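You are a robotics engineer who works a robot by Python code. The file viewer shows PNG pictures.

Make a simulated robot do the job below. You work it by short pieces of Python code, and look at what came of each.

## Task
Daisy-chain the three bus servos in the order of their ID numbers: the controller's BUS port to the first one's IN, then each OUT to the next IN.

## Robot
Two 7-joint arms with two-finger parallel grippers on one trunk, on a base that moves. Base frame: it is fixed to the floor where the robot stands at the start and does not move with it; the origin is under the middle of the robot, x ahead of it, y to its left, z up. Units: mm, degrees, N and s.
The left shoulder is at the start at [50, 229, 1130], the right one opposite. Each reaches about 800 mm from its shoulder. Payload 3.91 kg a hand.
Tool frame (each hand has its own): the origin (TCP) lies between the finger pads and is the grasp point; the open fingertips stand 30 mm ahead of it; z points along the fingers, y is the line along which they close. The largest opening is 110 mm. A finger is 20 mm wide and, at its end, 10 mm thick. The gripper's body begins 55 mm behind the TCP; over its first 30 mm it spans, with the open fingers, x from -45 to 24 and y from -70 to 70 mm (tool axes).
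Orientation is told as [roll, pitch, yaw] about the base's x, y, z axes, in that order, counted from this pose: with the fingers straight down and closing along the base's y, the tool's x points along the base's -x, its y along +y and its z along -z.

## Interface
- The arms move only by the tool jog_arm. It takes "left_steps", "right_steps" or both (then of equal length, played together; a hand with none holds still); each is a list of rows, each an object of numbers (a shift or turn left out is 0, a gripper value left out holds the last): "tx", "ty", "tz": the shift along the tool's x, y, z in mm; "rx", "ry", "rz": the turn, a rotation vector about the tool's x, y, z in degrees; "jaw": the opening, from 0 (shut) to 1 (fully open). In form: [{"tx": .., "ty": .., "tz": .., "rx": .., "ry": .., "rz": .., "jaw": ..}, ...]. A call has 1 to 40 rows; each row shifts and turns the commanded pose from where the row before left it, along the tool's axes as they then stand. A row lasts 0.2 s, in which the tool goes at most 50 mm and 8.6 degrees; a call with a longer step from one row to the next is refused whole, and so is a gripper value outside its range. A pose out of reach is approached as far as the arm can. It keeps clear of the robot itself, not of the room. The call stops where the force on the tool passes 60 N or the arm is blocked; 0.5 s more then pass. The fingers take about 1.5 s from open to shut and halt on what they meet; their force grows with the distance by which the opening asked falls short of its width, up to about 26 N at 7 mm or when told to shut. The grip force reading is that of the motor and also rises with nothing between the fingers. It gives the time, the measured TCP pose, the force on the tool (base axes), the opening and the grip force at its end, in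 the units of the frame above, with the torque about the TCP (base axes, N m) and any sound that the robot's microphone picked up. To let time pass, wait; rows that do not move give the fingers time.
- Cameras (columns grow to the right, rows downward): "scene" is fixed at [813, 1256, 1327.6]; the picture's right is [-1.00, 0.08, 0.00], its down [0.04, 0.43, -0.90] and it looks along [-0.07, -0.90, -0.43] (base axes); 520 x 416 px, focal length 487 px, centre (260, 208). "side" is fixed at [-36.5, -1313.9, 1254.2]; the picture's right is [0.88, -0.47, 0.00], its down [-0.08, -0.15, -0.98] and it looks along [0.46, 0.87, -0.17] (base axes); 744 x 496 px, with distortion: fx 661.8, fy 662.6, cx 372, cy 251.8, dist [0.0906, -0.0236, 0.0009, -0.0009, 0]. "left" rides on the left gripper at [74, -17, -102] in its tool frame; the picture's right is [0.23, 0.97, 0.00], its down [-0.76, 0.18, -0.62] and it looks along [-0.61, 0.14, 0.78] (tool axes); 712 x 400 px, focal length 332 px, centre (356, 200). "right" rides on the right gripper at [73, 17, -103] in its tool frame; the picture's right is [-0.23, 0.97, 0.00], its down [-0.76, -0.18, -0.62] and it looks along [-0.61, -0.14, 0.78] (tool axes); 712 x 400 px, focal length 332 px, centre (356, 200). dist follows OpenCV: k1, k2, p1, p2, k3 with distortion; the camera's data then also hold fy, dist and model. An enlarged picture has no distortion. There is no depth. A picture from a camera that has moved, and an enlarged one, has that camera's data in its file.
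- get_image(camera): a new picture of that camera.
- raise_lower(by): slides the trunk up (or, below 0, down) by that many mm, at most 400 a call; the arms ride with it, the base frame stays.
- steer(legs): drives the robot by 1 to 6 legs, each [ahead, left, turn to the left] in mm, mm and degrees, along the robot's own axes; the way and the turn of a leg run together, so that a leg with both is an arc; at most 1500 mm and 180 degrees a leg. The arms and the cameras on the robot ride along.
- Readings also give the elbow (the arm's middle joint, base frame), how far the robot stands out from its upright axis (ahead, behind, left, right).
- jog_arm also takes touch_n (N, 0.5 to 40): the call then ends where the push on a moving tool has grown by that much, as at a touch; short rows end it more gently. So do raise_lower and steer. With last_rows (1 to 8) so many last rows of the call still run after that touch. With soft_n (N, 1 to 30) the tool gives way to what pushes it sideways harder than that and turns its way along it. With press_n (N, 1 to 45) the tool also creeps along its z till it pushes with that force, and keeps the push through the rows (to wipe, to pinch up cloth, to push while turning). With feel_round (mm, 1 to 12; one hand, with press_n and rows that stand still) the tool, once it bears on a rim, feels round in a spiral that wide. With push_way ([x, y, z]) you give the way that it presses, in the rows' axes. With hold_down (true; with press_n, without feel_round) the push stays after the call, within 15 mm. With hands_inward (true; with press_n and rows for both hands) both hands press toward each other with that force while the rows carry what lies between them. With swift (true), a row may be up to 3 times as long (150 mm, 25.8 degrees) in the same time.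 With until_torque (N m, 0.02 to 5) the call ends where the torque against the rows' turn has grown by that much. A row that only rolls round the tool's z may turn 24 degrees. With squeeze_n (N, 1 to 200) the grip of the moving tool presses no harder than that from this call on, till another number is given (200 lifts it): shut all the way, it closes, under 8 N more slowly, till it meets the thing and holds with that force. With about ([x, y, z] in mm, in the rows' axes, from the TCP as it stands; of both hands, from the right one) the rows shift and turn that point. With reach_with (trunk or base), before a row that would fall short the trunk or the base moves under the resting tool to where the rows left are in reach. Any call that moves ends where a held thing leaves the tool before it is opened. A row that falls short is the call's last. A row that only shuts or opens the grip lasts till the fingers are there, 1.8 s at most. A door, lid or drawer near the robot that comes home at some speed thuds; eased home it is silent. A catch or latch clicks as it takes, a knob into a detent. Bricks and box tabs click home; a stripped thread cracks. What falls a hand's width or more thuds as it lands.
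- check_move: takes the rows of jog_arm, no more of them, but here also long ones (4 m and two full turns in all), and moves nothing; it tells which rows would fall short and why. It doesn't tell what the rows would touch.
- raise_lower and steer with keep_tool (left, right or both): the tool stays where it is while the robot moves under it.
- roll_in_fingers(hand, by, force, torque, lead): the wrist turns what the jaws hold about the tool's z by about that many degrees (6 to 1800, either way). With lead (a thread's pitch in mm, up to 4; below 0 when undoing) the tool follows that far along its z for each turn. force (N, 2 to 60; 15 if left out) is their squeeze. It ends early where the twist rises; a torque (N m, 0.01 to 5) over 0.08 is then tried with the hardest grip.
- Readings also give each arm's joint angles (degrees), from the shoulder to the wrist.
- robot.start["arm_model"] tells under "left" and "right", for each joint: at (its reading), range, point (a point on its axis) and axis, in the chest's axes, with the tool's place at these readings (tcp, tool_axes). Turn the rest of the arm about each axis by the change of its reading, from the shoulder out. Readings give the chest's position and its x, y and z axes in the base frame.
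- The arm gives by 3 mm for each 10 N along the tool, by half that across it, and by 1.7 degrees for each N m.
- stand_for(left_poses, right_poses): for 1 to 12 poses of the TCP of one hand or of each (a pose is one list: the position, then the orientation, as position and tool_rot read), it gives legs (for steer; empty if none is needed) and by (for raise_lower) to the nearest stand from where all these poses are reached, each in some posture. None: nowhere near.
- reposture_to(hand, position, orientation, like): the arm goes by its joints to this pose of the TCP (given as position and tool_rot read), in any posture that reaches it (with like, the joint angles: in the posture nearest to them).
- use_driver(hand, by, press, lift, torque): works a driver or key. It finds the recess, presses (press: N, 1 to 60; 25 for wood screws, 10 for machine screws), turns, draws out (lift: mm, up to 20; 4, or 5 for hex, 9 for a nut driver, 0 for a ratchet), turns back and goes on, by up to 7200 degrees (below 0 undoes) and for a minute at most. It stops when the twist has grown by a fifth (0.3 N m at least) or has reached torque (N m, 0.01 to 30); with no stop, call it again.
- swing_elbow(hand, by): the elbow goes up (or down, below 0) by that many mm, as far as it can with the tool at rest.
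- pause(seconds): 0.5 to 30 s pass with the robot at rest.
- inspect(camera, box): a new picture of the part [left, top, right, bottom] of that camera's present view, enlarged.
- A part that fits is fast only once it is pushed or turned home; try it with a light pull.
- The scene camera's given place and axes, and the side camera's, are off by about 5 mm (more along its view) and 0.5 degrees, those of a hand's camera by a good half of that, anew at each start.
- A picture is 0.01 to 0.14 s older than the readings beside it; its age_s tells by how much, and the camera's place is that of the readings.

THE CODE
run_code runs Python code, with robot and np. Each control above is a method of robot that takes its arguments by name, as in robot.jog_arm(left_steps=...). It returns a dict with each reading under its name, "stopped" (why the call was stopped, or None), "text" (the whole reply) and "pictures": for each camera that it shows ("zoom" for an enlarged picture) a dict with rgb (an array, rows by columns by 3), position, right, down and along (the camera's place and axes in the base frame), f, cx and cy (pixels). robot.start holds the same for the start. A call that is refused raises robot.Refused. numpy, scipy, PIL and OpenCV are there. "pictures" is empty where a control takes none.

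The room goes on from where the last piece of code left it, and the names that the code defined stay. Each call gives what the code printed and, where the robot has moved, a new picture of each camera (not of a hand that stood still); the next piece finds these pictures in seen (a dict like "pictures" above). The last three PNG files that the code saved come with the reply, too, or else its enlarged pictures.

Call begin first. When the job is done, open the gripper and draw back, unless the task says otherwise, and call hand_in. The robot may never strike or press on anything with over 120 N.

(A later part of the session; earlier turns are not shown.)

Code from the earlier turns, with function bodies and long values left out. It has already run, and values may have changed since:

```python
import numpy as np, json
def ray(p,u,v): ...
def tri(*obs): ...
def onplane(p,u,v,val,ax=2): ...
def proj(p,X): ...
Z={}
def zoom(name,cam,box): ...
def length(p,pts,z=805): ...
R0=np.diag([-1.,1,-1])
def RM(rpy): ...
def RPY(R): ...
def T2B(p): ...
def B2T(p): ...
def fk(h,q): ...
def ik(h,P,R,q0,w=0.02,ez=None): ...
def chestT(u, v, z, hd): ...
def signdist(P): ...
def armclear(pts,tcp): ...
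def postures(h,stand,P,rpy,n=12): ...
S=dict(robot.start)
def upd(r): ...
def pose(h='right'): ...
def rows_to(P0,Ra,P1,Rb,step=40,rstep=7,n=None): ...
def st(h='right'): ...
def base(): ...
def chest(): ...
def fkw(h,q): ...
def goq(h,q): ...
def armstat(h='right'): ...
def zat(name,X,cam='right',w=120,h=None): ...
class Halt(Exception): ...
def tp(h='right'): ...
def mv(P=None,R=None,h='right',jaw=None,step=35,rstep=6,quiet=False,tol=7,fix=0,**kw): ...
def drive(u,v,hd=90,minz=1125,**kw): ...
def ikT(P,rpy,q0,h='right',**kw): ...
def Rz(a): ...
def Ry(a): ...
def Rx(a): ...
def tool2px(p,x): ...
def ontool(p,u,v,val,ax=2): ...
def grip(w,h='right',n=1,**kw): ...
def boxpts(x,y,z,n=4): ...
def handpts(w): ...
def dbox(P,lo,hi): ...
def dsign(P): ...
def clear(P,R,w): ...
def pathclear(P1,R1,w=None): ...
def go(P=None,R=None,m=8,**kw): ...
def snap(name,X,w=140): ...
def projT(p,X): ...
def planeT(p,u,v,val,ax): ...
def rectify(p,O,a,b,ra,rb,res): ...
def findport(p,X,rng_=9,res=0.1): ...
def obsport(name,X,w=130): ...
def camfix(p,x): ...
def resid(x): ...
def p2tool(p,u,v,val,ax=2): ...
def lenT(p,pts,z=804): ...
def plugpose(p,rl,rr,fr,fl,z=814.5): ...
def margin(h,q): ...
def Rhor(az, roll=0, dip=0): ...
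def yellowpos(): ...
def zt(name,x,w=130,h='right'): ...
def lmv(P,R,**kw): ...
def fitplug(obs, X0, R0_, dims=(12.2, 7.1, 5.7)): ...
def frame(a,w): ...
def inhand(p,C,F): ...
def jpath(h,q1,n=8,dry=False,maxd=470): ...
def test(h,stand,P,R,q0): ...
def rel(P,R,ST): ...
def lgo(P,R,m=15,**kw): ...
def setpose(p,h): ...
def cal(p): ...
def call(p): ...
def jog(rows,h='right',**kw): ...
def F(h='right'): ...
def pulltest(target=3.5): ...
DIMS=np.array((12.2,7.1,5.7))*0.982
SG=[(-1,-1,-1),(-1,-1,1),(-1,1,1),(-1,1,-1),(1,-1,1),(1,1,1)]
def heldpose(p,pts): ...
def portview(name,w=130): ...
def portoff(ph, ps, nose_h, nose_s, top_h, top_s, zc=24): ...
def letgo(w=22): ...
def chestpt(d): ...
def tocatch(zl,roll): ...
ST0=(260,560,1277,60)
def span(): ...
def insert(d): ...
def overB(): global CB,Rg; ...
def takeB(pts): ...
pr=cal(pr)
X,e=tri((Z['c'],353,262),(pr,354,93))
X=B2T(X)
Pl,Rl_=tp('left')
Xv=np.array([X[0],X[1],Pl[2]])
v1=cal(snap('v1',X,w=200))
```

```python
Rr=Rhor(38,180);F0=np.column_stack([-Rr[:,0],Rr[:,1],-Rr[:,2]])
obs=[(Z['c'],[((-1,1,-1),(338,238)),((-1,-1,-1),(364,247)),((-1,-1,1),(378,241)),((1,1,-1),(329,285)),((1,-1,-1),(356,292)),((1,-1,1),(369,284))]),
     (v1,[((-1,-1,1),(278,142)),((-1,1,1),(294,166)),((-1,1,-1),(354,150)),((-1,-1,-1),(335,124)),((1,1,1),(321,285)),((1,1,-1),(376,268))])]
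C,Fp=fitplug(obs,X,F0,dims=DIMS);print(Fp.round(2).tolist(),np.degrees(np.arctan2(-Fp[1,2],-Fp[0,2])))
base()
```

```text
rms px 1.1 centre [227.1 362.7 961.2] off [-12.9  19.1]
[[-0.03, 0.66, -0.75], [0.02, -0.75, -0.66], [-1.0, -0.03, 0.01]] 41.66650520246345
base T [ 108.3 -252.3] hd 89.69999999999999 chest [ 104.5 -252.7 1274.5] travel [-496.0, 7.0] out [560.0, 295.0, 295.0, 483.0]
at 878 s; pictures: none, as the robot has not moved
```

```python
print(robot.start['arm_model']['right'] if 0 else [j['range'] for j in robot.start['arm_model']['right']['joints']] if 'joints' in robot.start['arm_model']['right'] else robot.start['arm_model']['right'])
q0=S['right_joint angles'];print(q0)
for az in (42,55):
  for u in (230,330,400,460):
    for v in (280,360):
        Rr=Rhor(az,180);P=np.array([u,v,960.])-Rr[:,2]*50
        best=None
        for s in ([60,30,-70,80,-80,60,0],[30,20,-40,70,-90,-70,0],[30,20,-40,70,90,70,0],[40,10,-20,70,90,-70,-20],q0):
            qq,e=ikT(P,Rr,s)
            if best is None or e<best[1]-0.01: best=(qq,e)
        print(az,u,v,best[0],round(best[1],1))
```

```text
{'at': [78.43, 41.19, -59.61, 117.49, -87.25, 114.0, -105.49], 'range': [[-66.0, 170.0], [-23.0, 147.0], [-147.0, 147.0], [2.0, 144.0], [-164.0, 164.0], [-115.0, 115.0], [-172.0, 172.0]], 'point': [[50.0, -164.6, 0.0], [50.0, -229.0, 0.0], [118.6, -290.3, -14.0], [291.7, -420.2, -39.1], [334.2, -341.4, 0.9], [383.9, -161.9, 84.2], [383.8, -161.8, 29.2]], 'axis': [[0.0, -1.0, 0.0], [-0.2005, 0.0, -0.9797], [0.7372, -0.6586, -0.1509], [-0.1535, -0.3807, 0.9119], [0.2434, 0.8798, 0.4083], [-0.964, 0.2661, 0.0014], [-0.0009, 0.002, -1.0]], 'slides': [False, False, False, False, False, False, False], 'tcp': [383.7, -161.6, -105.8], 'tool_axes': [[-1.0, -0.001, 0.0009], [-0.001, 1.0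, 0.002], [-0.0009, 0.002, -1.0]]}
[2.7, 37.4, -30.1, 99.9, -133.0, -6.4, -13.9]
42 230 280 [ 18.7 -10.9 -44.7  66.6 -84.3 -93.  -87.4] 0.0
42 230 360 [  65.7  -12.9 -126.1   42.  -163.   104.5  128.9] 0.0
42 330 280 [ 16.    5.8 -44.9  82.1 -74.7 -90.7 -89.7] 0.0
42 330 360 [  72.     3.6 -129.3   62.3 -163.   106.1  135.8] 0.0
42 400 280 [ 15.5  17.5 -44.8  88.6 -66.8 -89.4 -87.9] 0.0
42 400 360 [  75.6   12.4 -134.    69.7 -163.   103.1  140.5] 0.0
42 460 280 [  0.4  -8.1  -1.4  91.6 -96.1 -49.  -93. ] 0.0
42 460 360 [ 25.8  18.9 -41.4  73.1 -60.8 -78.4 -83. ] 0.0
55 230 280 [   0.9  -17.   -26.3   81.1 -105.   -62.3  -89.6] 0.0
55 230 360 [  73.3   -5.6 -134.6   63.3 -163.   103.4  137. ] 0.0
55 330 280 [  -4.9  -13.1  -13.2   93.1 -102.7  -46.9  -91.7] 0.0
55 330 360 [ 13.8  -2.6 -23.9  76.6 -86.6 -58.6 -90.3] 0.0
55 400 280 [ -6.   -7.5  -6.3  97.7 -95.2 -39.9 -93.8] 0.0
55 400 360 [ 13.3   8.9 -24.9  81.4 -76.5 -57.6 -90. ] 0.0
55 460 280 [ 13.9  39.3 -50.6  99.2 -56.1 -79.8 -78.4] 0.0
55 460 360 [ 15.9  22.8 -32.3  83.  -64.8 -61.1 -85. ] 0.0
at 878 s; pictures: none, as the robot has not moved
```

```python
Xn=np.array([410,325,960.])
go((330,225,962),Rhor(85,180),rstep=5)
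Rr=Rhor(45,180)
go(Xn-Rr[:,2]*115,Rr,rstep=5)
lmv(Pl+[Xn[0]-227,20,0],Rl_,step=7,rstep=3)
lmv(Pl+[Xn[0]-227,Xn[1]-363,0],Rl_,step=5,rstep=3)
upd(robot.pause(seconds=12))
v1=cal(snap('v1',Xn,w=200));zat('c',Xn,cam='scene',w=100)
```

```text
right T pos [329.7 225.5 964.8] T rpy [ -10.    89.6 -104.9] F [0.1 0.4 0.6] w 33.9 gf 0.1 q [ -7.7  26.  -26.8 107.6 -72.6 -36.1 -87.5] elb [ 460.8 -223.5  994.3] stop None
   min clear body-table 114; arm axis to sign 420
right T pos [328.5 242.3 958.1] T rpy [169.3  89.6  34.2] F [-0.7 -0.3  0.2] w 33.9 gf 0.1 q [  4.6   0.3 -26.4  87.7 -87.6 -71.2 -91.7] elb [ 324.7 -163.6  967.1] stop None
   min clear body-table 112; arm axis to sign 462
left T pos [ 372.5  306.  1484.6] T rpy [ 90.4 -45.3 -30.5] F [0.2 0.1 0.2] w 6.9 gf 25.8 q [119.5 -19.6 -87.3  51.4  37.2 -45.4  30. ] elb [  -0.    45.6 1418.6] stop None
left T pos [ 371.7  244.  1486.3] T rpy [ 90.4 -45.3 -30.9] F [ 0.6  0.4 -0.3] w 6.9 gf 25.7 q [122.8 -15.8 -85.9  66.8  35.7 -55.7  36.8] elb [ -21.2   43.3 1435.3] stop None
at 902 s; pictures: scene, right, left, side, 1093_zoom.png, 1095_zoom.png
```

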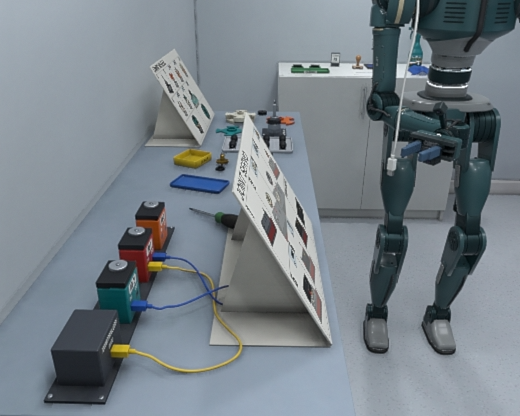

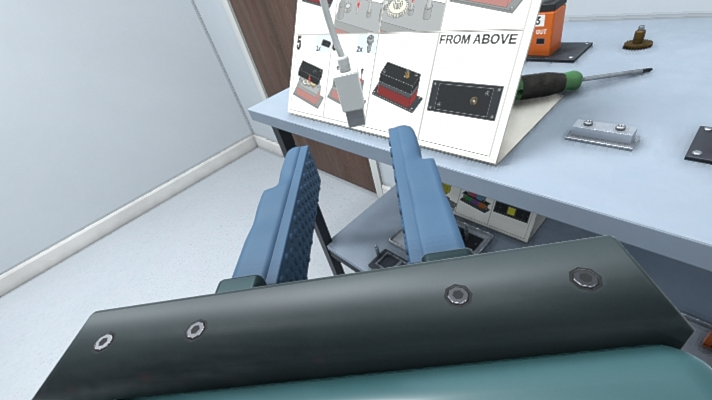

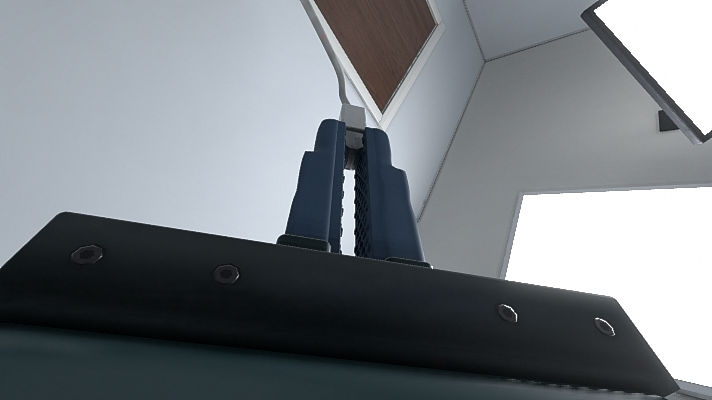

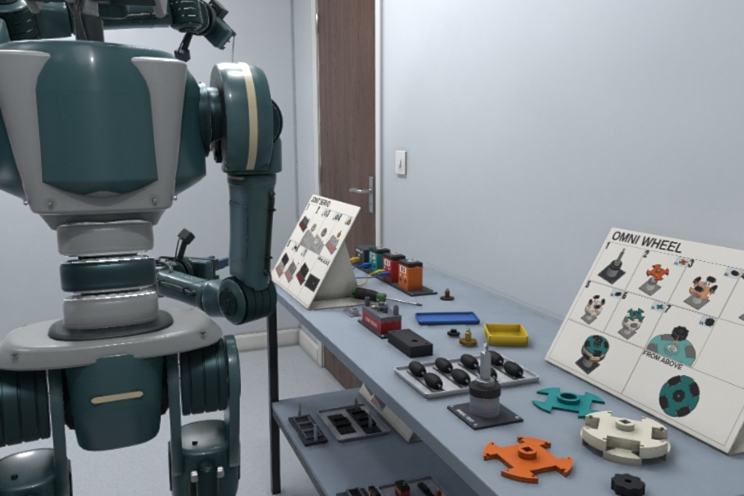

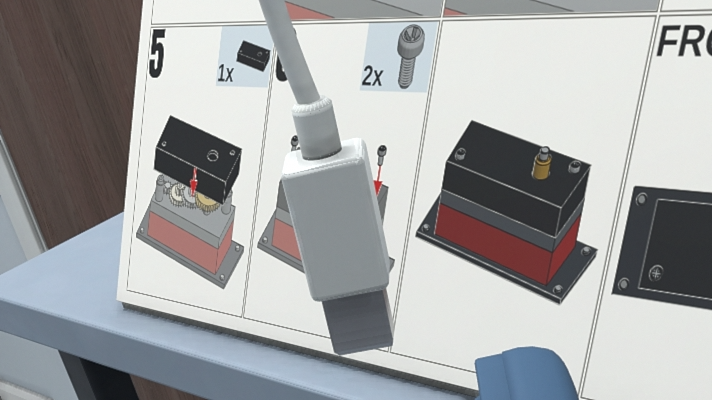

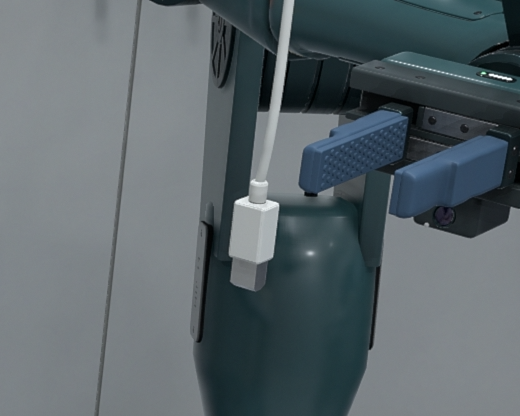

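```python
Rr=Rhor(42,180);F0=np.column_stack([-Rr[:,0],Rr[:,1],-Rr[:,2]])
obs=[(Z['c'],[((-1,1,-1),(233,204)),((-1,-1,-1),(264,212)),((-1,-1,1),(279,203)),((1,1,-1),(229,256)),((1,-1,-1),(259,264)),((1,-1,1),(273,254))]),
     (v1,list(zip(SG,[(287,153),(281,175),(370,162),(360,138),(314,301),(389,286)])))]
C,Fp=fitplug(obs,Xn,F0,dims=DIMS);print(Fp.round(2).tolist(),np.degrees(np.arctan2(-Fp[1,2],-Fp[0,2])))
Rg=np.column_stack([-Fp[:,0],Fp[:,1],-Fp[:,2]])
go(C+Rg@[3,0,-60],Rg,step=12,fix=1)
v2=cal(snap('v2',C,w=150));zat('c',C,cam='scene',w=80)
```

```text
rms px 2.2 centre [408.9 326.6 960.7] off [-9.8 23.8]
[[-0.01, 0.74, -0.67], [0.05, -0.67, -0.74], [-1.0, -0.04, -0.03]] 47.76736966557476
right T pos [368.9 282.3 960.4] T rpy [-126.8   86.9  100.7] F [-0.2 -0.5 -0.1] w 33.9 gf 0.1 q [  9.2   4.7 -23.2  83.6 -84.  -64.7 -87. ] elb [ 354.2 -134.1  971.4] stop None
   min clear body-table 106; arm axis to sign 408
at 904 s; pictures: scene, right, side, 1101_zoom.png, 1103_zoom.png
```

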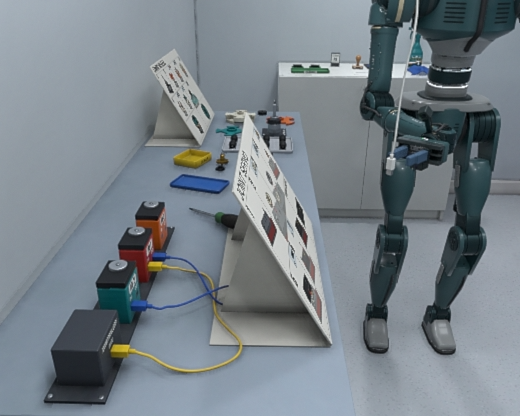

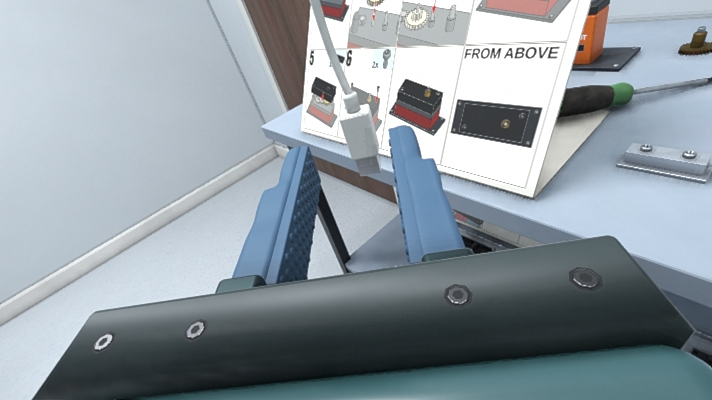

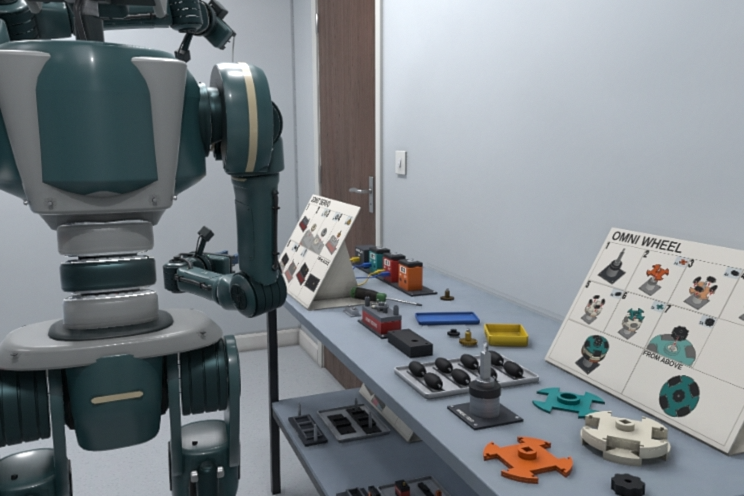

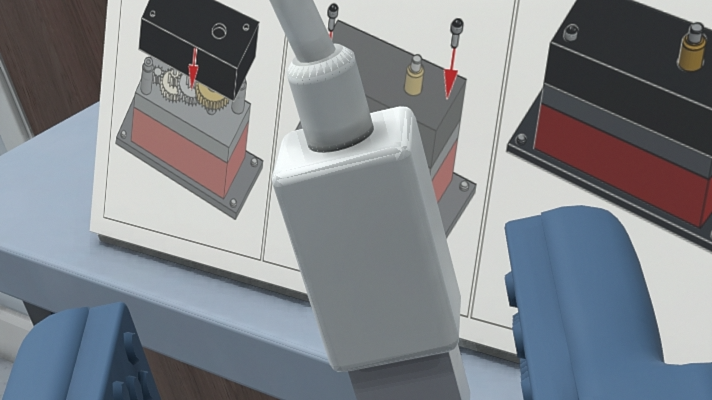

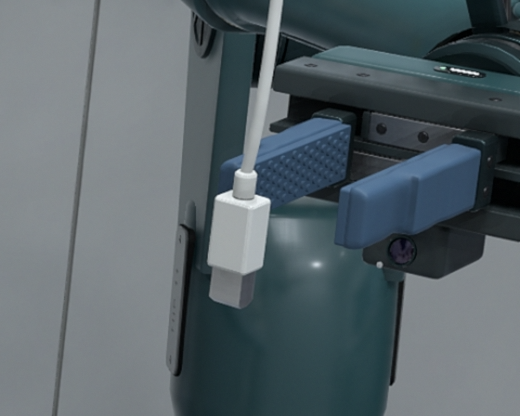

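```python
o1=(v1,list(zip(SG,[(287,153),(281,175),(370,162),(360,138),(314,301),(389,286)])))
o2=(v2,list(zip(SG,[(284,133),(272,179),(406,152),(412,105),(334,373),(455,346)])))
oc=(Z['c'],[((-1,1,-1),(215,195)),((-1,-1,-1),(252,206)),((-1,-1,1),(270,197)),((1,1,-1),(209,263)),((1,-1,-1),(246,275)),((1,-1,1),(263,264))])
for ob in ([o2],[o1,o2],[oc,o1,o2]):
    C2,F2=fitplug(ob,C,Fp,dims=DIMS);print(F2.round(2).tolist(),np.degrees(np.arctan2(-F2[1,2],-F2[0,2])))
C,Fp=C2,F2
Rg=np.column_stack([-Fp[:,0],Fp[:,1],-Fp[:,2]])
go(C+Rg@[3,0,-49],Rg,step=10,fix=1)
go(C+Rg@[3,0,-24],Rg,step=6)
v3=cal(snap('v3',C,w=150));zat('c',C,cam='scene',w=70)
```

```text
rms px 1.3 centre [409.6 322.1 960.6] off []
[[0.02, 0.69, -0.72], [0.04, -0.72, -0.69], [-1.0, -0.01, -0.04]] 43.53939818137963
rms px 2.0 centre [409.6 322.2 960.6] off [-18.3  -1.8]
[[0.02, 0.7, -0.71], [0.05, -0.71, -0.7], [-1.0, -0.02, -0.05]] 44.3746694119323
rms px 2.0 centre [410.  322.8 960.3] off [-12.   27.5 -18.   -2.3]
[[0.01, 0.7, -0.71], [0.04, -0.71, -0.7], [-1.0, -0.02, -0.04]] 44.771340971199486
right T pos [375.  287.6 959.4] T rpy [-151.4   87.9   73.6] F [0.4 0.7 0.3] w 33.9 gf 0.1 q [ 10.8   3.9 -22.5  81.  -84.5 -66.2 -87.7] elb [ 349.9 -126.8  974.4] stop None
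   min clear body-table 103; arm axis to sign 403
right T pos [393.4 305.1 962. ] T rpy [-152.7   87.7   72.3] F [ 1.  -0.6  0.3] w 33.9 gf 0.1 q [ 13.5   5.2 -21.   78.4 -83.  -64.1 -87.3] elb [ 354.5 -113.6  980.6] stop None
   min clear body-table 103; arm axis to sign 381
at 907 s; pictures: scene, right, side, 1111_zoom.png, 1113_zoom.png
```

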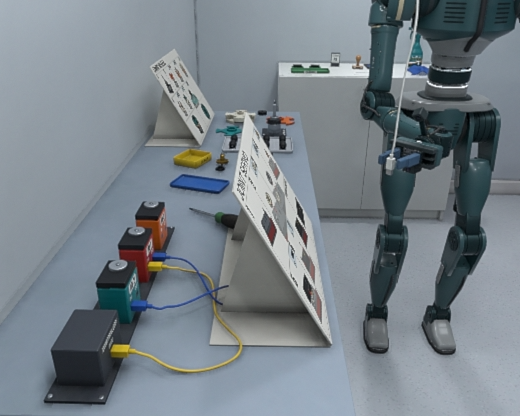

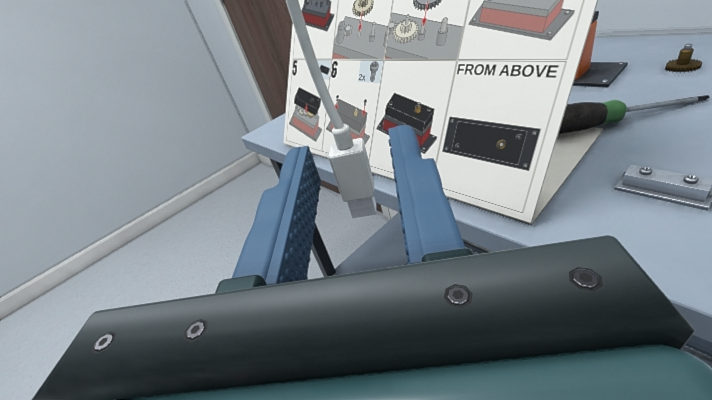

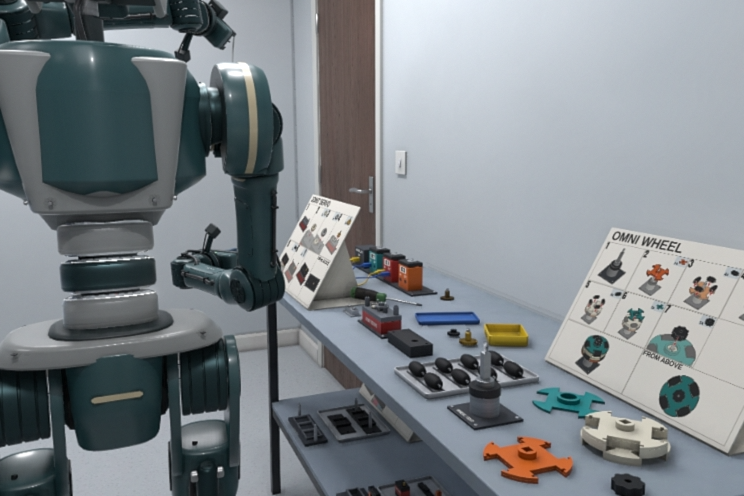

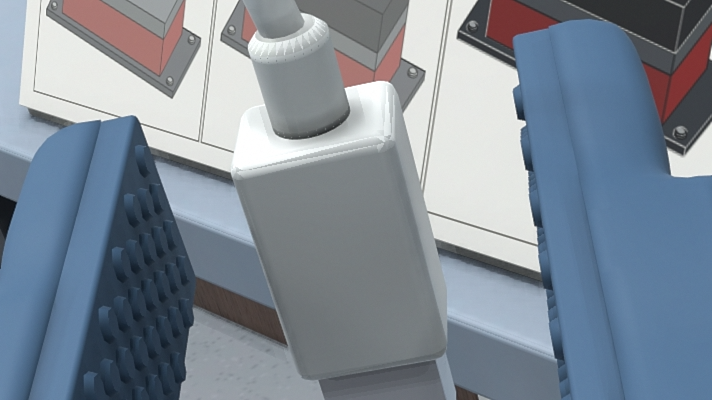

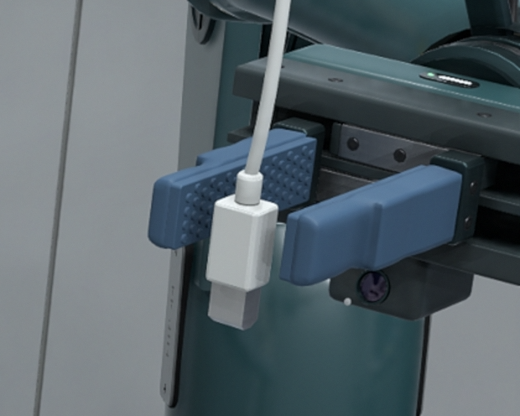

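```python
c,f=heldpose(v3,[(242,110),(232,172),(388,142),(394,79),(303,382),(447,356)])
jog([{'ty':float(c[1]),'tx':float(np.clip(c[0]+2.7,-2,2))},{}])
grip(22);grip(0,n=3)
v4=cal(snap('v4',C,w=150));zat('c',C,cam='scene',w=70)
```

```text
rms px 1.3 centre [410.1 320.8 961.5] off []
in hand [-2.3 -0.4 21.8] axis [-1.0, 0.018, 0.005] pitch 0.3
right T pos [393.  304.9 961.9] T rpy [-151.6   87.9   73.3] F [ 0.1 -0.2  0.2] w 33.9 gf 0.1 q [ 13.4   5.1 -21.   78.4 -82.9 -64.1 -87.3] elb [ 354.5 -113.6  980.6] stop None
["right joints allow a turn about the tool's z of: [260.0, -90.0]", 'stops so far: 1']
right T pos [393.6 306.2 961.9] T rpy [-151.3   87.8   73.2] F [-1.5  0.3 -0.4] w 21.7 gf 0.1 q [ 13.7   4.8 -21.   78.  -83.1 -64.6 -87.3] elb [ 354.  -113.3  980.9] stop None
right T pos [393.5 306.1 961.9] T rpy [-151.4   87.8   73.2] F [-0.2 -0.3 -0.1] w 13.9 gf 26.0 q [ 13.7   4.8 -21.   78.  -83.1 -64.6 -87.3] elb [ 354.  -113.3  980.9] stop None
at 911 s; pictures: scene, right, side, 1119_zoom.png, 1121_zoom.png
```

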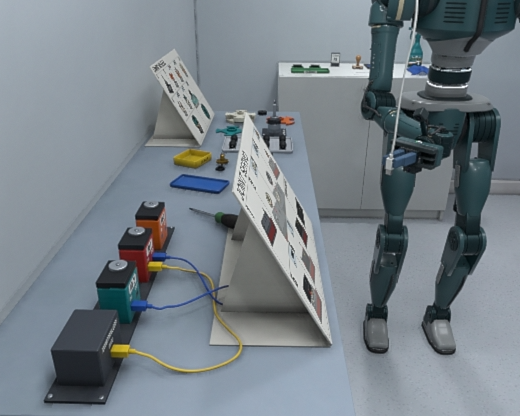

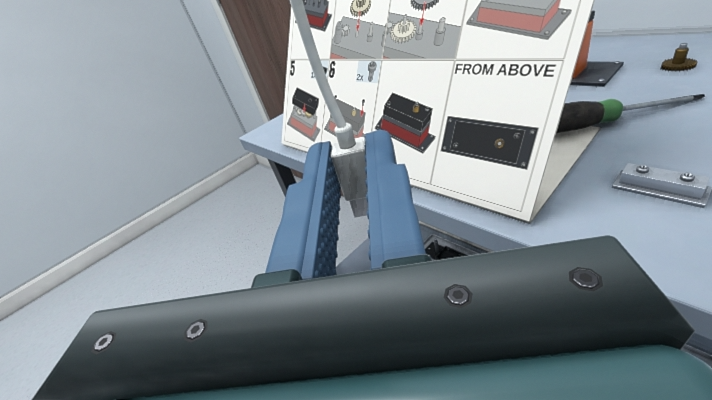

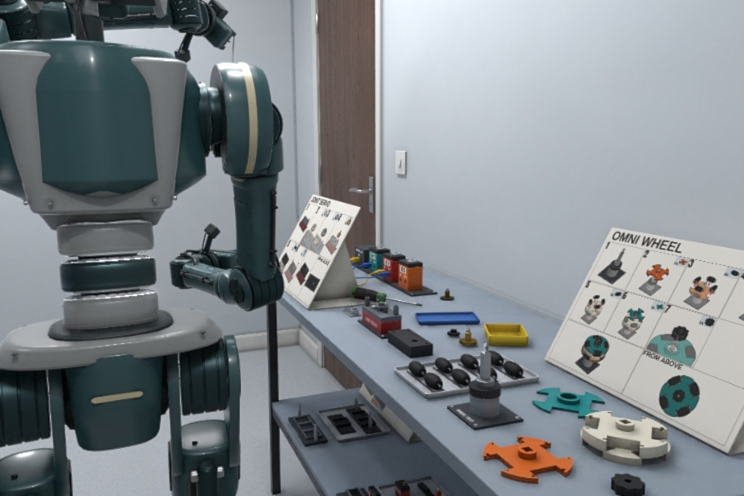

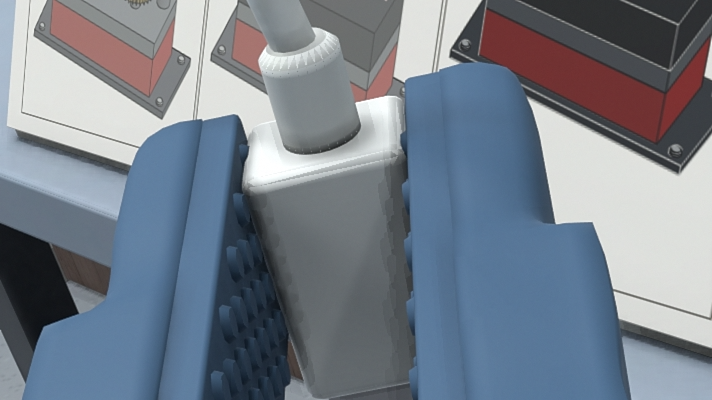

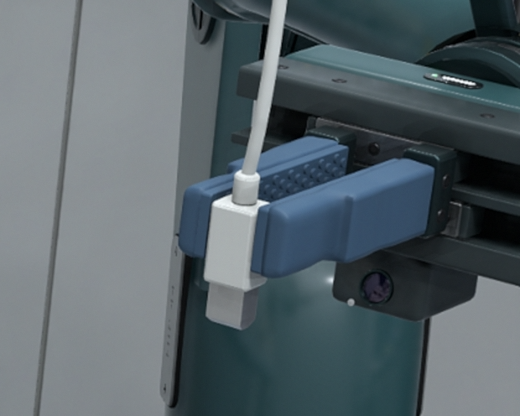

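```python
Pl,Rl_=tp('left')
lmv((290,265,1300),Rhor(60,60),step=15,rstep=4)
go((350,270,958),Rhor(80,180),step=15,rstep=5)
lmv((190,270,1270),Rhor(55,70),step=15,rstep=4)
go((310,260,955),Rhor(112,180),step=15,rstep=5)
q1,_=ikT((380,220,1080),(0,0,-70),[79,60,-84,108,-96,88,35]);print(q1)
jpath('right',q1,dry=True)
```

```text
left T pos [ 288.5  266.4 1299.9] T rpy [ 90.3 -30.  -30.1] F [ 0.   0.7 -0.6] w 6.9 gf 26.5 q [ 110.5   -1.3 -105.1   95.6   10.8  -62.7   48.8] elb [ -96.4   91.4 1377.3] stop None
right T pos [348.5 270.1 957. ] T rpy [178.9  89.6  79.3] F [ 0.7 -0.2  0.5] w 13.8 gf 25.8 q [ -0.2  23.5 -26.3  98.6 -72.7 -36.9 -85.7] elb [ 449.2 -186.7  987.4] stop None
   min clear body-table 106; arm axis to sign 383
left T pos [ 188.5  269.6 1269.6] T rpy [ 89.8 -19.7 -34.6] F [ 0.2 -1.2  0. ] w 6.9 gf 26.3 q [ 112.    17.1 -113.5  111.6   -1.3  -55.9   47. ] elb [-198.1   81.6 1380.3] stop None
right T pos [312.  260.2 956.2] T rpy [64.5 89.8 -3.9] F [ 0.7 -0.5 -0.1] w 13.8 gf 25.9 q [   5.1   41.   -36.3   97.5 -101.7  -16.3  -40.9] elb [ 528.7 -165.6 1038.8] stop None
   min clear body-table 107; arm axis to sign 340
[ 83.6  54.4 -82.4  99.  -93.3  92.9  24. ]
[  14.9   42.7  -42.1   97.7 -100.7   -2.6  -32.8] [267.3 274.3 968.4] 308
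[ 24.7  44.3 -47.8  97.9 -99.6  11.  -24.7] [237.8 277.8 978.1] 295
[ 34.5  46.  -53.6  98.1 -98.6  24.7 -16.6] [225.2 274.4 985.2] 289
[ 44.3  47.7 -59.4  98.3 -97.5  38.3  -8.4] [230.3 267.5 992.1] 283
[ 54.1  49.4 -65.1  98.4 -96.5  52.   -0.3] [ 251.7  258.8 1002.1] 276
[ 64.   51.  -70.9  98.6 -95.4  65.6   7.8] [ 286.6  248.9 1018.7] 269
[ 73.8  52.7 -76.6  98.8 -94.4  79.3  15.9] [ 330.9  236.5 1044.2] 263
[ 83.6  54.4 -82.4  99.  -93.3  92.9  24. ] [ 380.  220. 1080.] 265
at 920 s; pictures: scene, right, left, side
```

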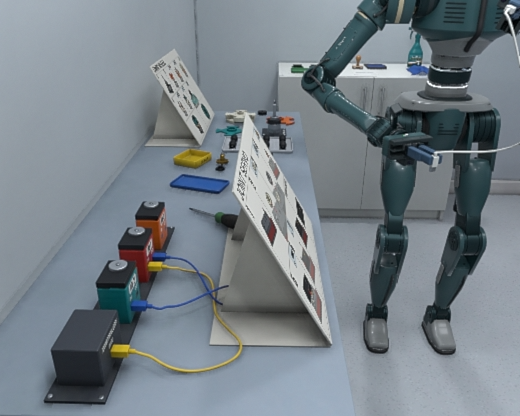

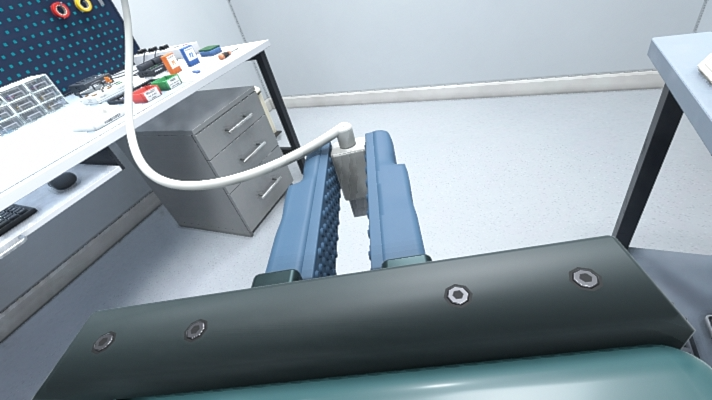

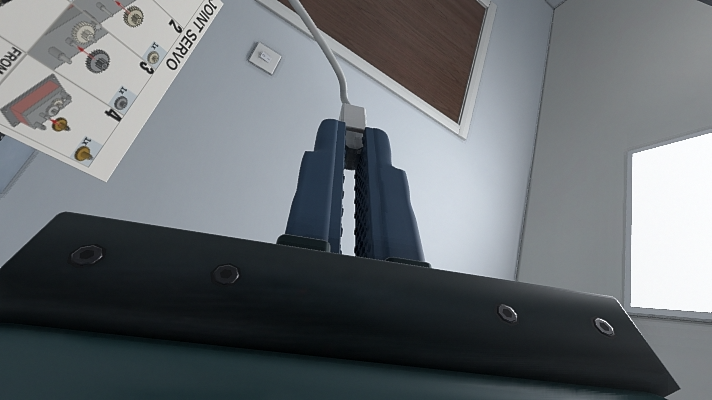

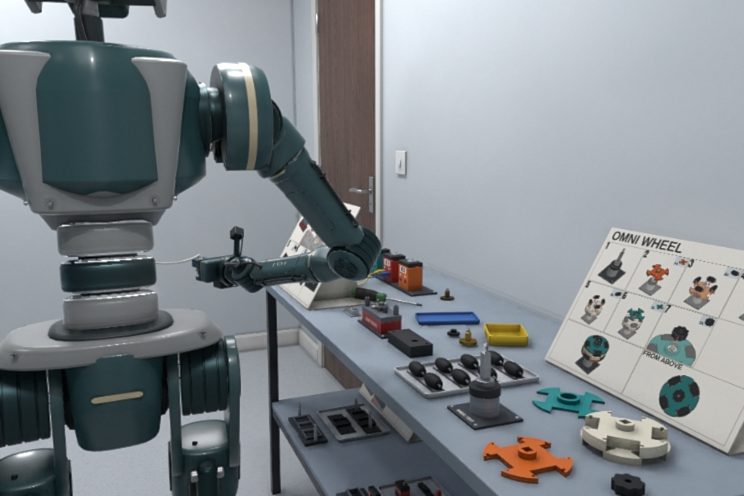

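```python
jpath('right',q1,maxd=420)
print(rel((560,880,1300),Rhor(25,75),ST0)[0],rel((815,730,1125),(0,0,0),ST0)[0],rel((875,745,1266),(0,0,0),ST0)[0])
lmv(*rel((560,880,1300),Rhor(25,75),ST0))
go(*rel((815,730,1125),(0,0,0),ST0))
go(*rel((875,745,1266),Ry(-49)@R0,ST0))
```

```text
[ 15.9  43.7 -44.   97.9 -97.6  -3.8 -34.4]
[  19.3   39.8  -38.9   97.8 -101.8   17.   -27.9]
[  26.3   40.7  -41.2   98.6 -103.6   32.3  -18.7]
[  34.4   41.8  -44.2   98.2 -103.8   47.5  -10.8]
[  41.5   43.7  -46.8   98.2 -103.8   62.1   -3.2]
[  49.3   45.3  -49.6   98.8 -104.5   77.6    5.8]
[  56.1   47.3  -51.8   99.2 -105.    92.1   14. ]
[  64.3   49.8  -56.5   98.7 -104.2  105.2   22.3]
[ 210.4  174.3 1300. ] [ 506.2  170.3 1125. ] [ 550.9  213.1 1266. ]
left T pos [ 207.7  174.2 1298.6] T rpy [ 90.2 -15.4 -35.7] F [ 0.7 -0.1 -0.5] w 6.9 gf 26.0 q [ 119.6   12.4 -109.4  125.6    8.5  -70.9   42.7] elb [-174.2   68.  1422. ] stop None
right T pos [ 505.1  170.6 1126.1] T rpy [-0.  -0.3 29.8] F [-0.1 -0.6 -1.3] w 13.8 gf 25.3 q [ 68.6  72.1 -57.1 102.5 -94.  103.4 -92. ] elb [ 620.1  -99.2 1247.4] stop None
   min clear body-sign 242; arm axis to sign 366
right T pos [ 549.5  212.8 1265.6] T rpy [  0.4 -49.2  29.7] F [-0.  -0.5  0. ] w 13.8 gf 26.2 q [  86.1   67.3  -64.8  112.5 -136.3  115.1  -95.9] elb [ 616.2  -68.8 1279.1] stop None
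   min clear fing-sign 240; arm axis to sign 441
at 936 s; pictures: scene, right, left, side
```

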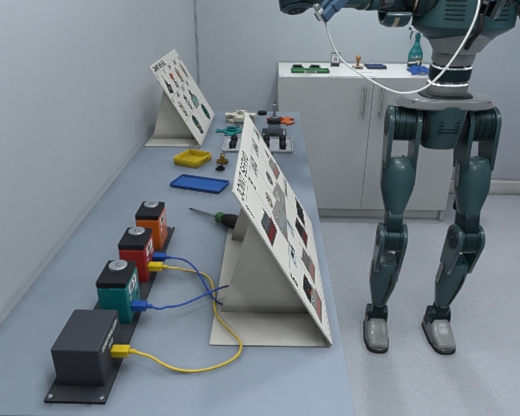

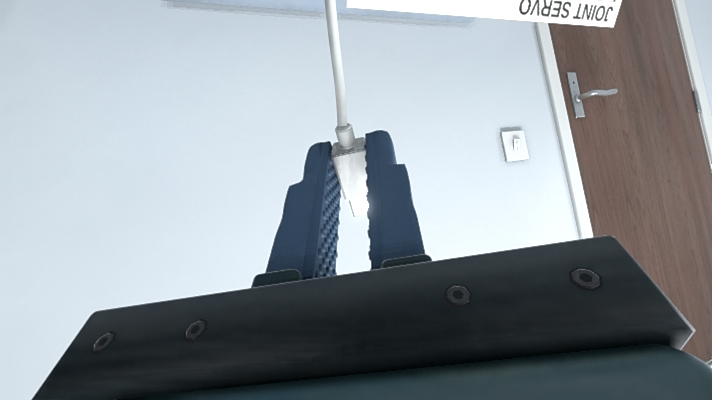

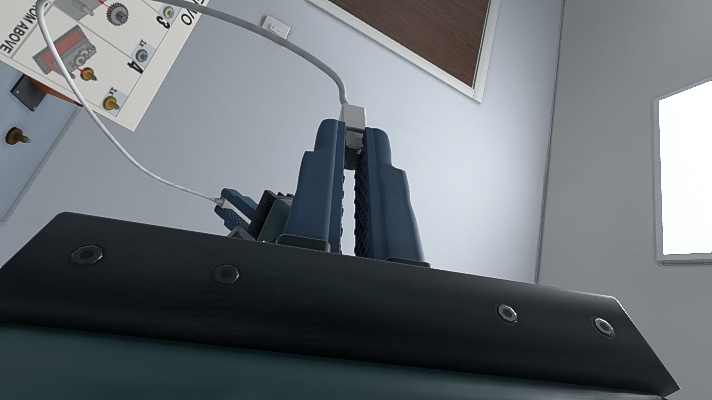

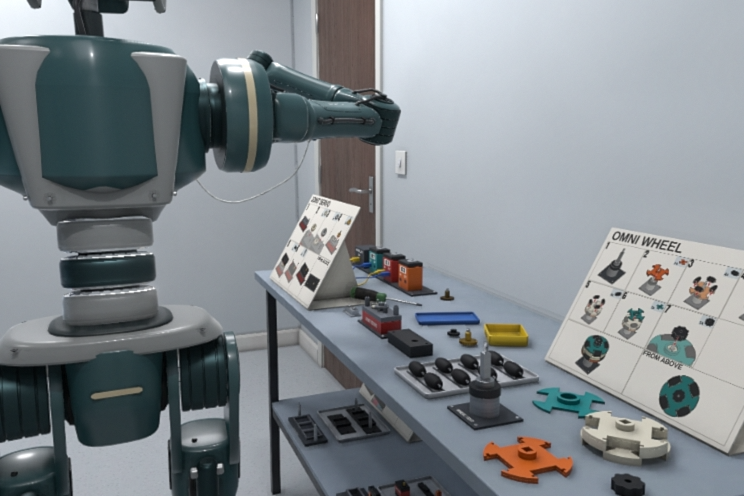

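```python
Xs,e=tri((seen['scene'],405,93),(seen['side'],237,200));print('sag',B2T(Xs),e)
vb=390
drive(100,vb);drive(100,vb,60);st('left')
```

```text
sag [ 395.5  299.1 1099.4] [0.1 0.1]
base T [ 97.1 393.5] hd 89.6 chest [  96.2  395.8 1281.1] travel [-502.0, 1.0] out [503.0, 295.0, 344.0, 576.0]
right T pos [ 541.9  860.3 1263.8] T rpy [  0.  -49.1  29.5] F [ 0.  -0.3  0.4] w 13.8 gf 26.0 q [  86.1   67.3  -64.7  112.5 -136.2  115.2  -95.9] elb [ 601.   578.6 1283.2] stop None
base T [ 94.4 391.6] hd 60.2 chest [  96.4  391.9 1282. ] travel [-502.0, 1.0] out [502.0, 295.0, 344.0, 576.0]
right T pos [ 714.6  574.9 1264.5] T rpy [  0.1 -49.1  -0.1] F [ 0.4 -0.1  0.4] w 13.8 gf 25.8 q [  86.1   67.3  -64.7  112.5 -136.2  115.2  -95.9] elb [ 627.5  300.6 1282.1] stop None
left T pos [ 399.2  709.8 1298.3] T rpy [ 90.1 -15.3 -65.3] F [ 0.5 -0.3  0.5] w 6.9 gf 26.2 q [ 119.3   12.  -110.1  125.7    7.7  -71.3   43.3] elb [  17.4  806.3 1426.6] stop None
at 942 s; pictures: scene, right, left, side
```

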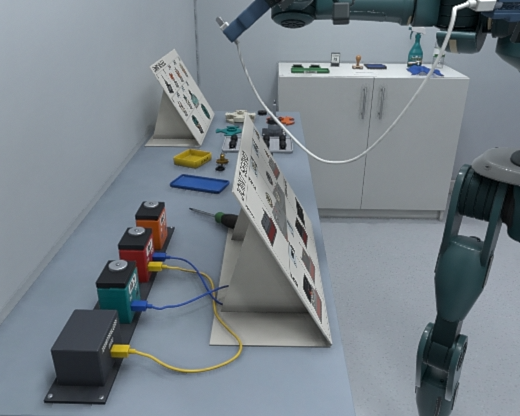

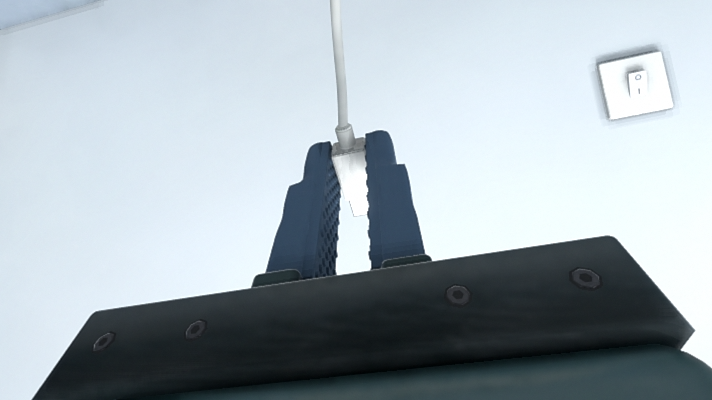

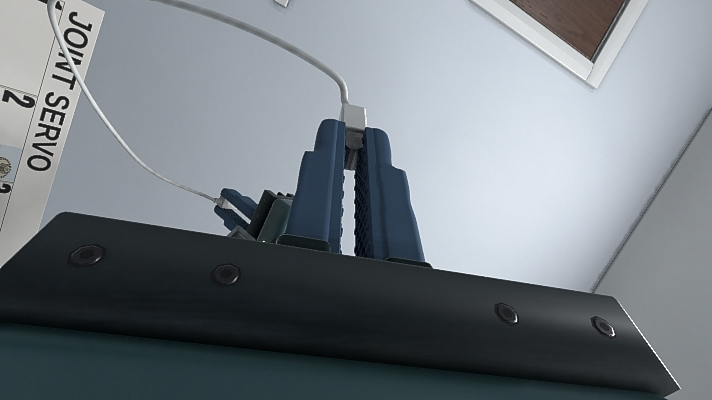

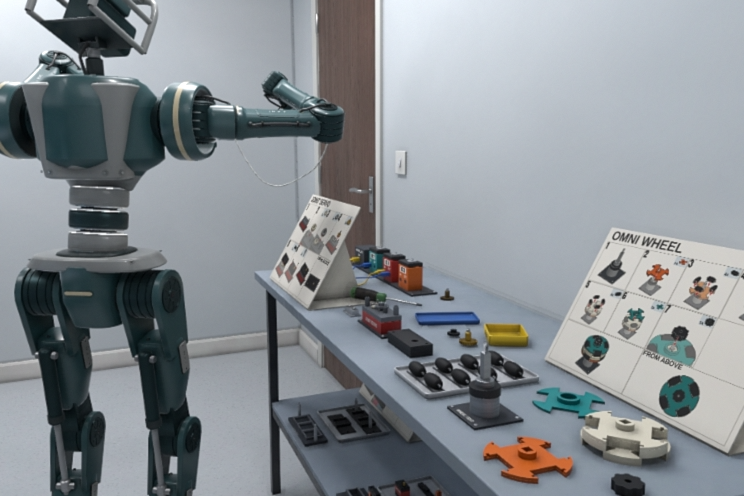

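```python
drive(270,vb,60)
go((862,638,1135),(0,0,0),rstep=5)
upd(robot.swing_elbow(hand='right',by=40));st()
lmv((680,720,1190),Rhor(20,90),step=20,rstep=4)
zat('k',tp()[0]+[0,0,-24],cam='scene',w=70)
```

```text
base T [274.6 387.9] hd 59.9 chest [ 270.8  389.4 1281.7] travel [-502.0, 1.0] out [503.0, 295.0, 343.0, 577.0]
right T pos [ 889.9  572.3 1264.9] T rpy [  0.1 -49.1  -0.1] F [-0.2 -0.5  0.5] w 13.8 gf 26.4 q [  86.1   67.3  -64.7  112.5 -136.2  115.2  -95.9] elb [ 807.2  296.9 1281.4] stop None
right T pos [ 862.3  638.5 1136.9] T rpy [ 0.2 -0.1  0. ] F [-0.2  0.5 -0.2] w 13.8 gf 25.3 q [ 78.2  56.8 -63.7  81.8 -99.1 105.  -97.7] elb [ 801.9  352.7 1249.1] stop None
   min clear fing-sign 129; arm axis to sign 190
right T pos [ 862.6  638.1 1137.1] T rpy [ 0.1 -0.2 -0.1] F [-0.2 -0.3  0. ] w 13.8 gf 25.6 q [ 92.8  59.  -85.7  81.8 -89.7  96.6 -97. ] elb [ 806.6  344.2 1291.7] stop None
left T pos [ 680.1  718.7 1191.6] T rpy [ 90.    0.1 -70.2] F [-0.5  0.  -1. ] w 6.9 gf 26.2 q [ 107.3   -5.4 -122.5   99.3   -7.7  -61.9   40.8] elb [ 288.2  781.3 1362.9] stop None
at 951 s; pictures: scene, right, left, side, 1165_zoom.png
```

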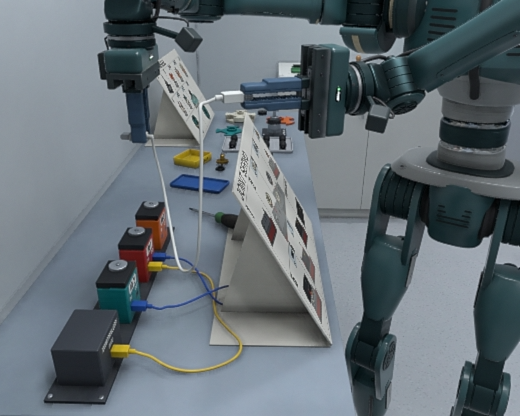

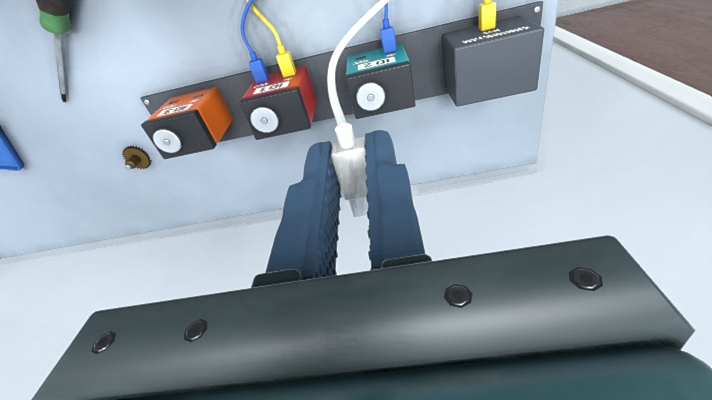

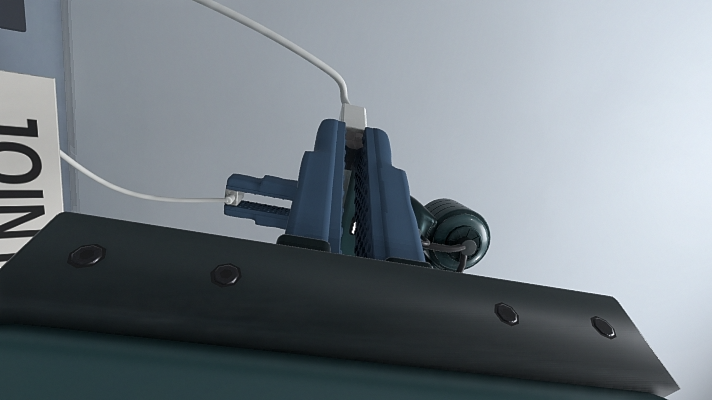

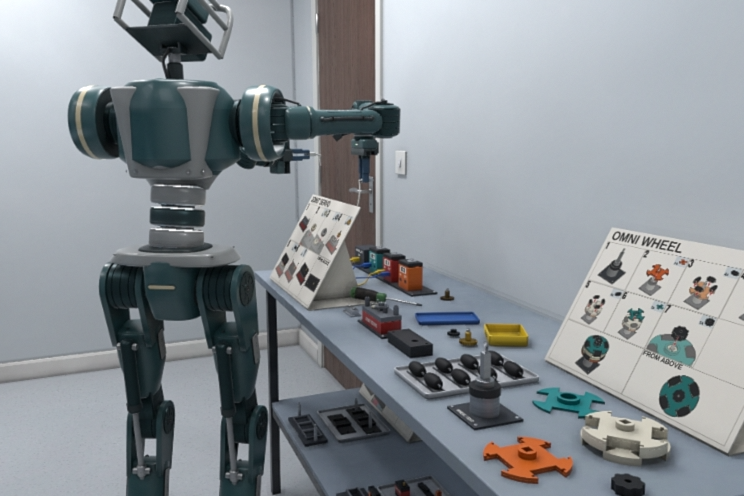

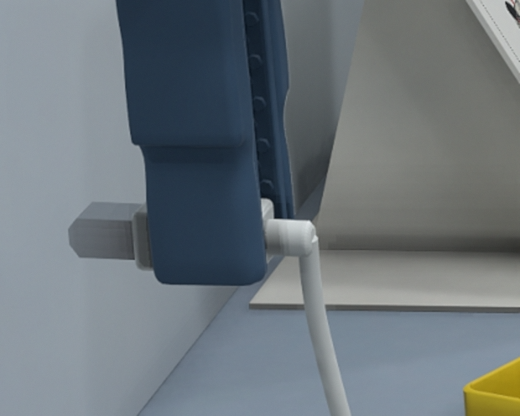

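```python
zc=23.7
go((862,638,1000),(0,0,-0.7),step=25)
lmv((680,720,1225),Rhor(20,90),step=20,rstep=4)
go((856,638,890),(0,0,-0.7),step=20)
go((856,638,832+zc),(0,0,-0.7),step=8,touch_n=4,m=4)
go((856,638,832+zc),(0,0,-0.7),step=8,fix=2,m=4)
ph=cal(zt('ph',(-30,0,24),w=130));ps=zat('ps',tp()[0]+[28,0,-24],cam='scene',w=60)
```

```text
right T pos [859.7 637.9 997.8] T rpy [ 0.2 -0.1 -0.5] F [-0.9  0.  -0.2] w 13.8 gf 26.0 q [ 78.1  57.8 -89.   80.1 -94.9  79.8 -96.7] elb [ 801.4  348.9 1240.6] stop None
   min clear cam-sign 34; arm axis to sign 179
left T pos [ 681.1  718.5 1225.9] T rpy [ 90.    0.  -69.6] F [ 0.2  0.  -0.4] w 6.9 gf 26.2 q [ 111.    -3.9 -119.3  100.7   -3.2  -60.2   38.2] elb [ 279.1  781.4 1381. ] stop None
right T pos [855.2 638.1 888.9] T rpy [-0.4  0.3 -0.4] F [ 0.1 -0.7 -0.3] w 13.8 gf 26.1 q [ 68.3  51.3 -93.3  69.9 -96.   66.9 -99.3] elb [ 789.9  372.1 1201.4] stop None
   min clear cam-sign 24; arm axis to sign 119
right T pos [857.9 637.8 857.4] T rpy [ 0.1 -0.1 -1.1] F [ 0.1 -0.9  0.1] w 13.8 gf 26.3 q [  64.9   48.9  -93.4   65.4  -96.5   62.7 -100.2] elb [ 782.3  379.8 1187.3] stop None
   min clear body-servos 18; arm axis to sign 106
right T pos [855.6 637.8 856.6] T rpy [ 0.1 -0.2 -1.1] F [0.3 0.  0.1] w 13.8 gf 26.4 q [ 64.7  48.8 -93.5  65.7 -96.7  62.6 -99.8] elb [ 785.8  378.4 1185.6] stop None
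   min clear body-servos 18; arm axis to sign 104
at 960 s; pictures: scene, right, left, side, 1180_zoom.png, 1182_zoom.png
```

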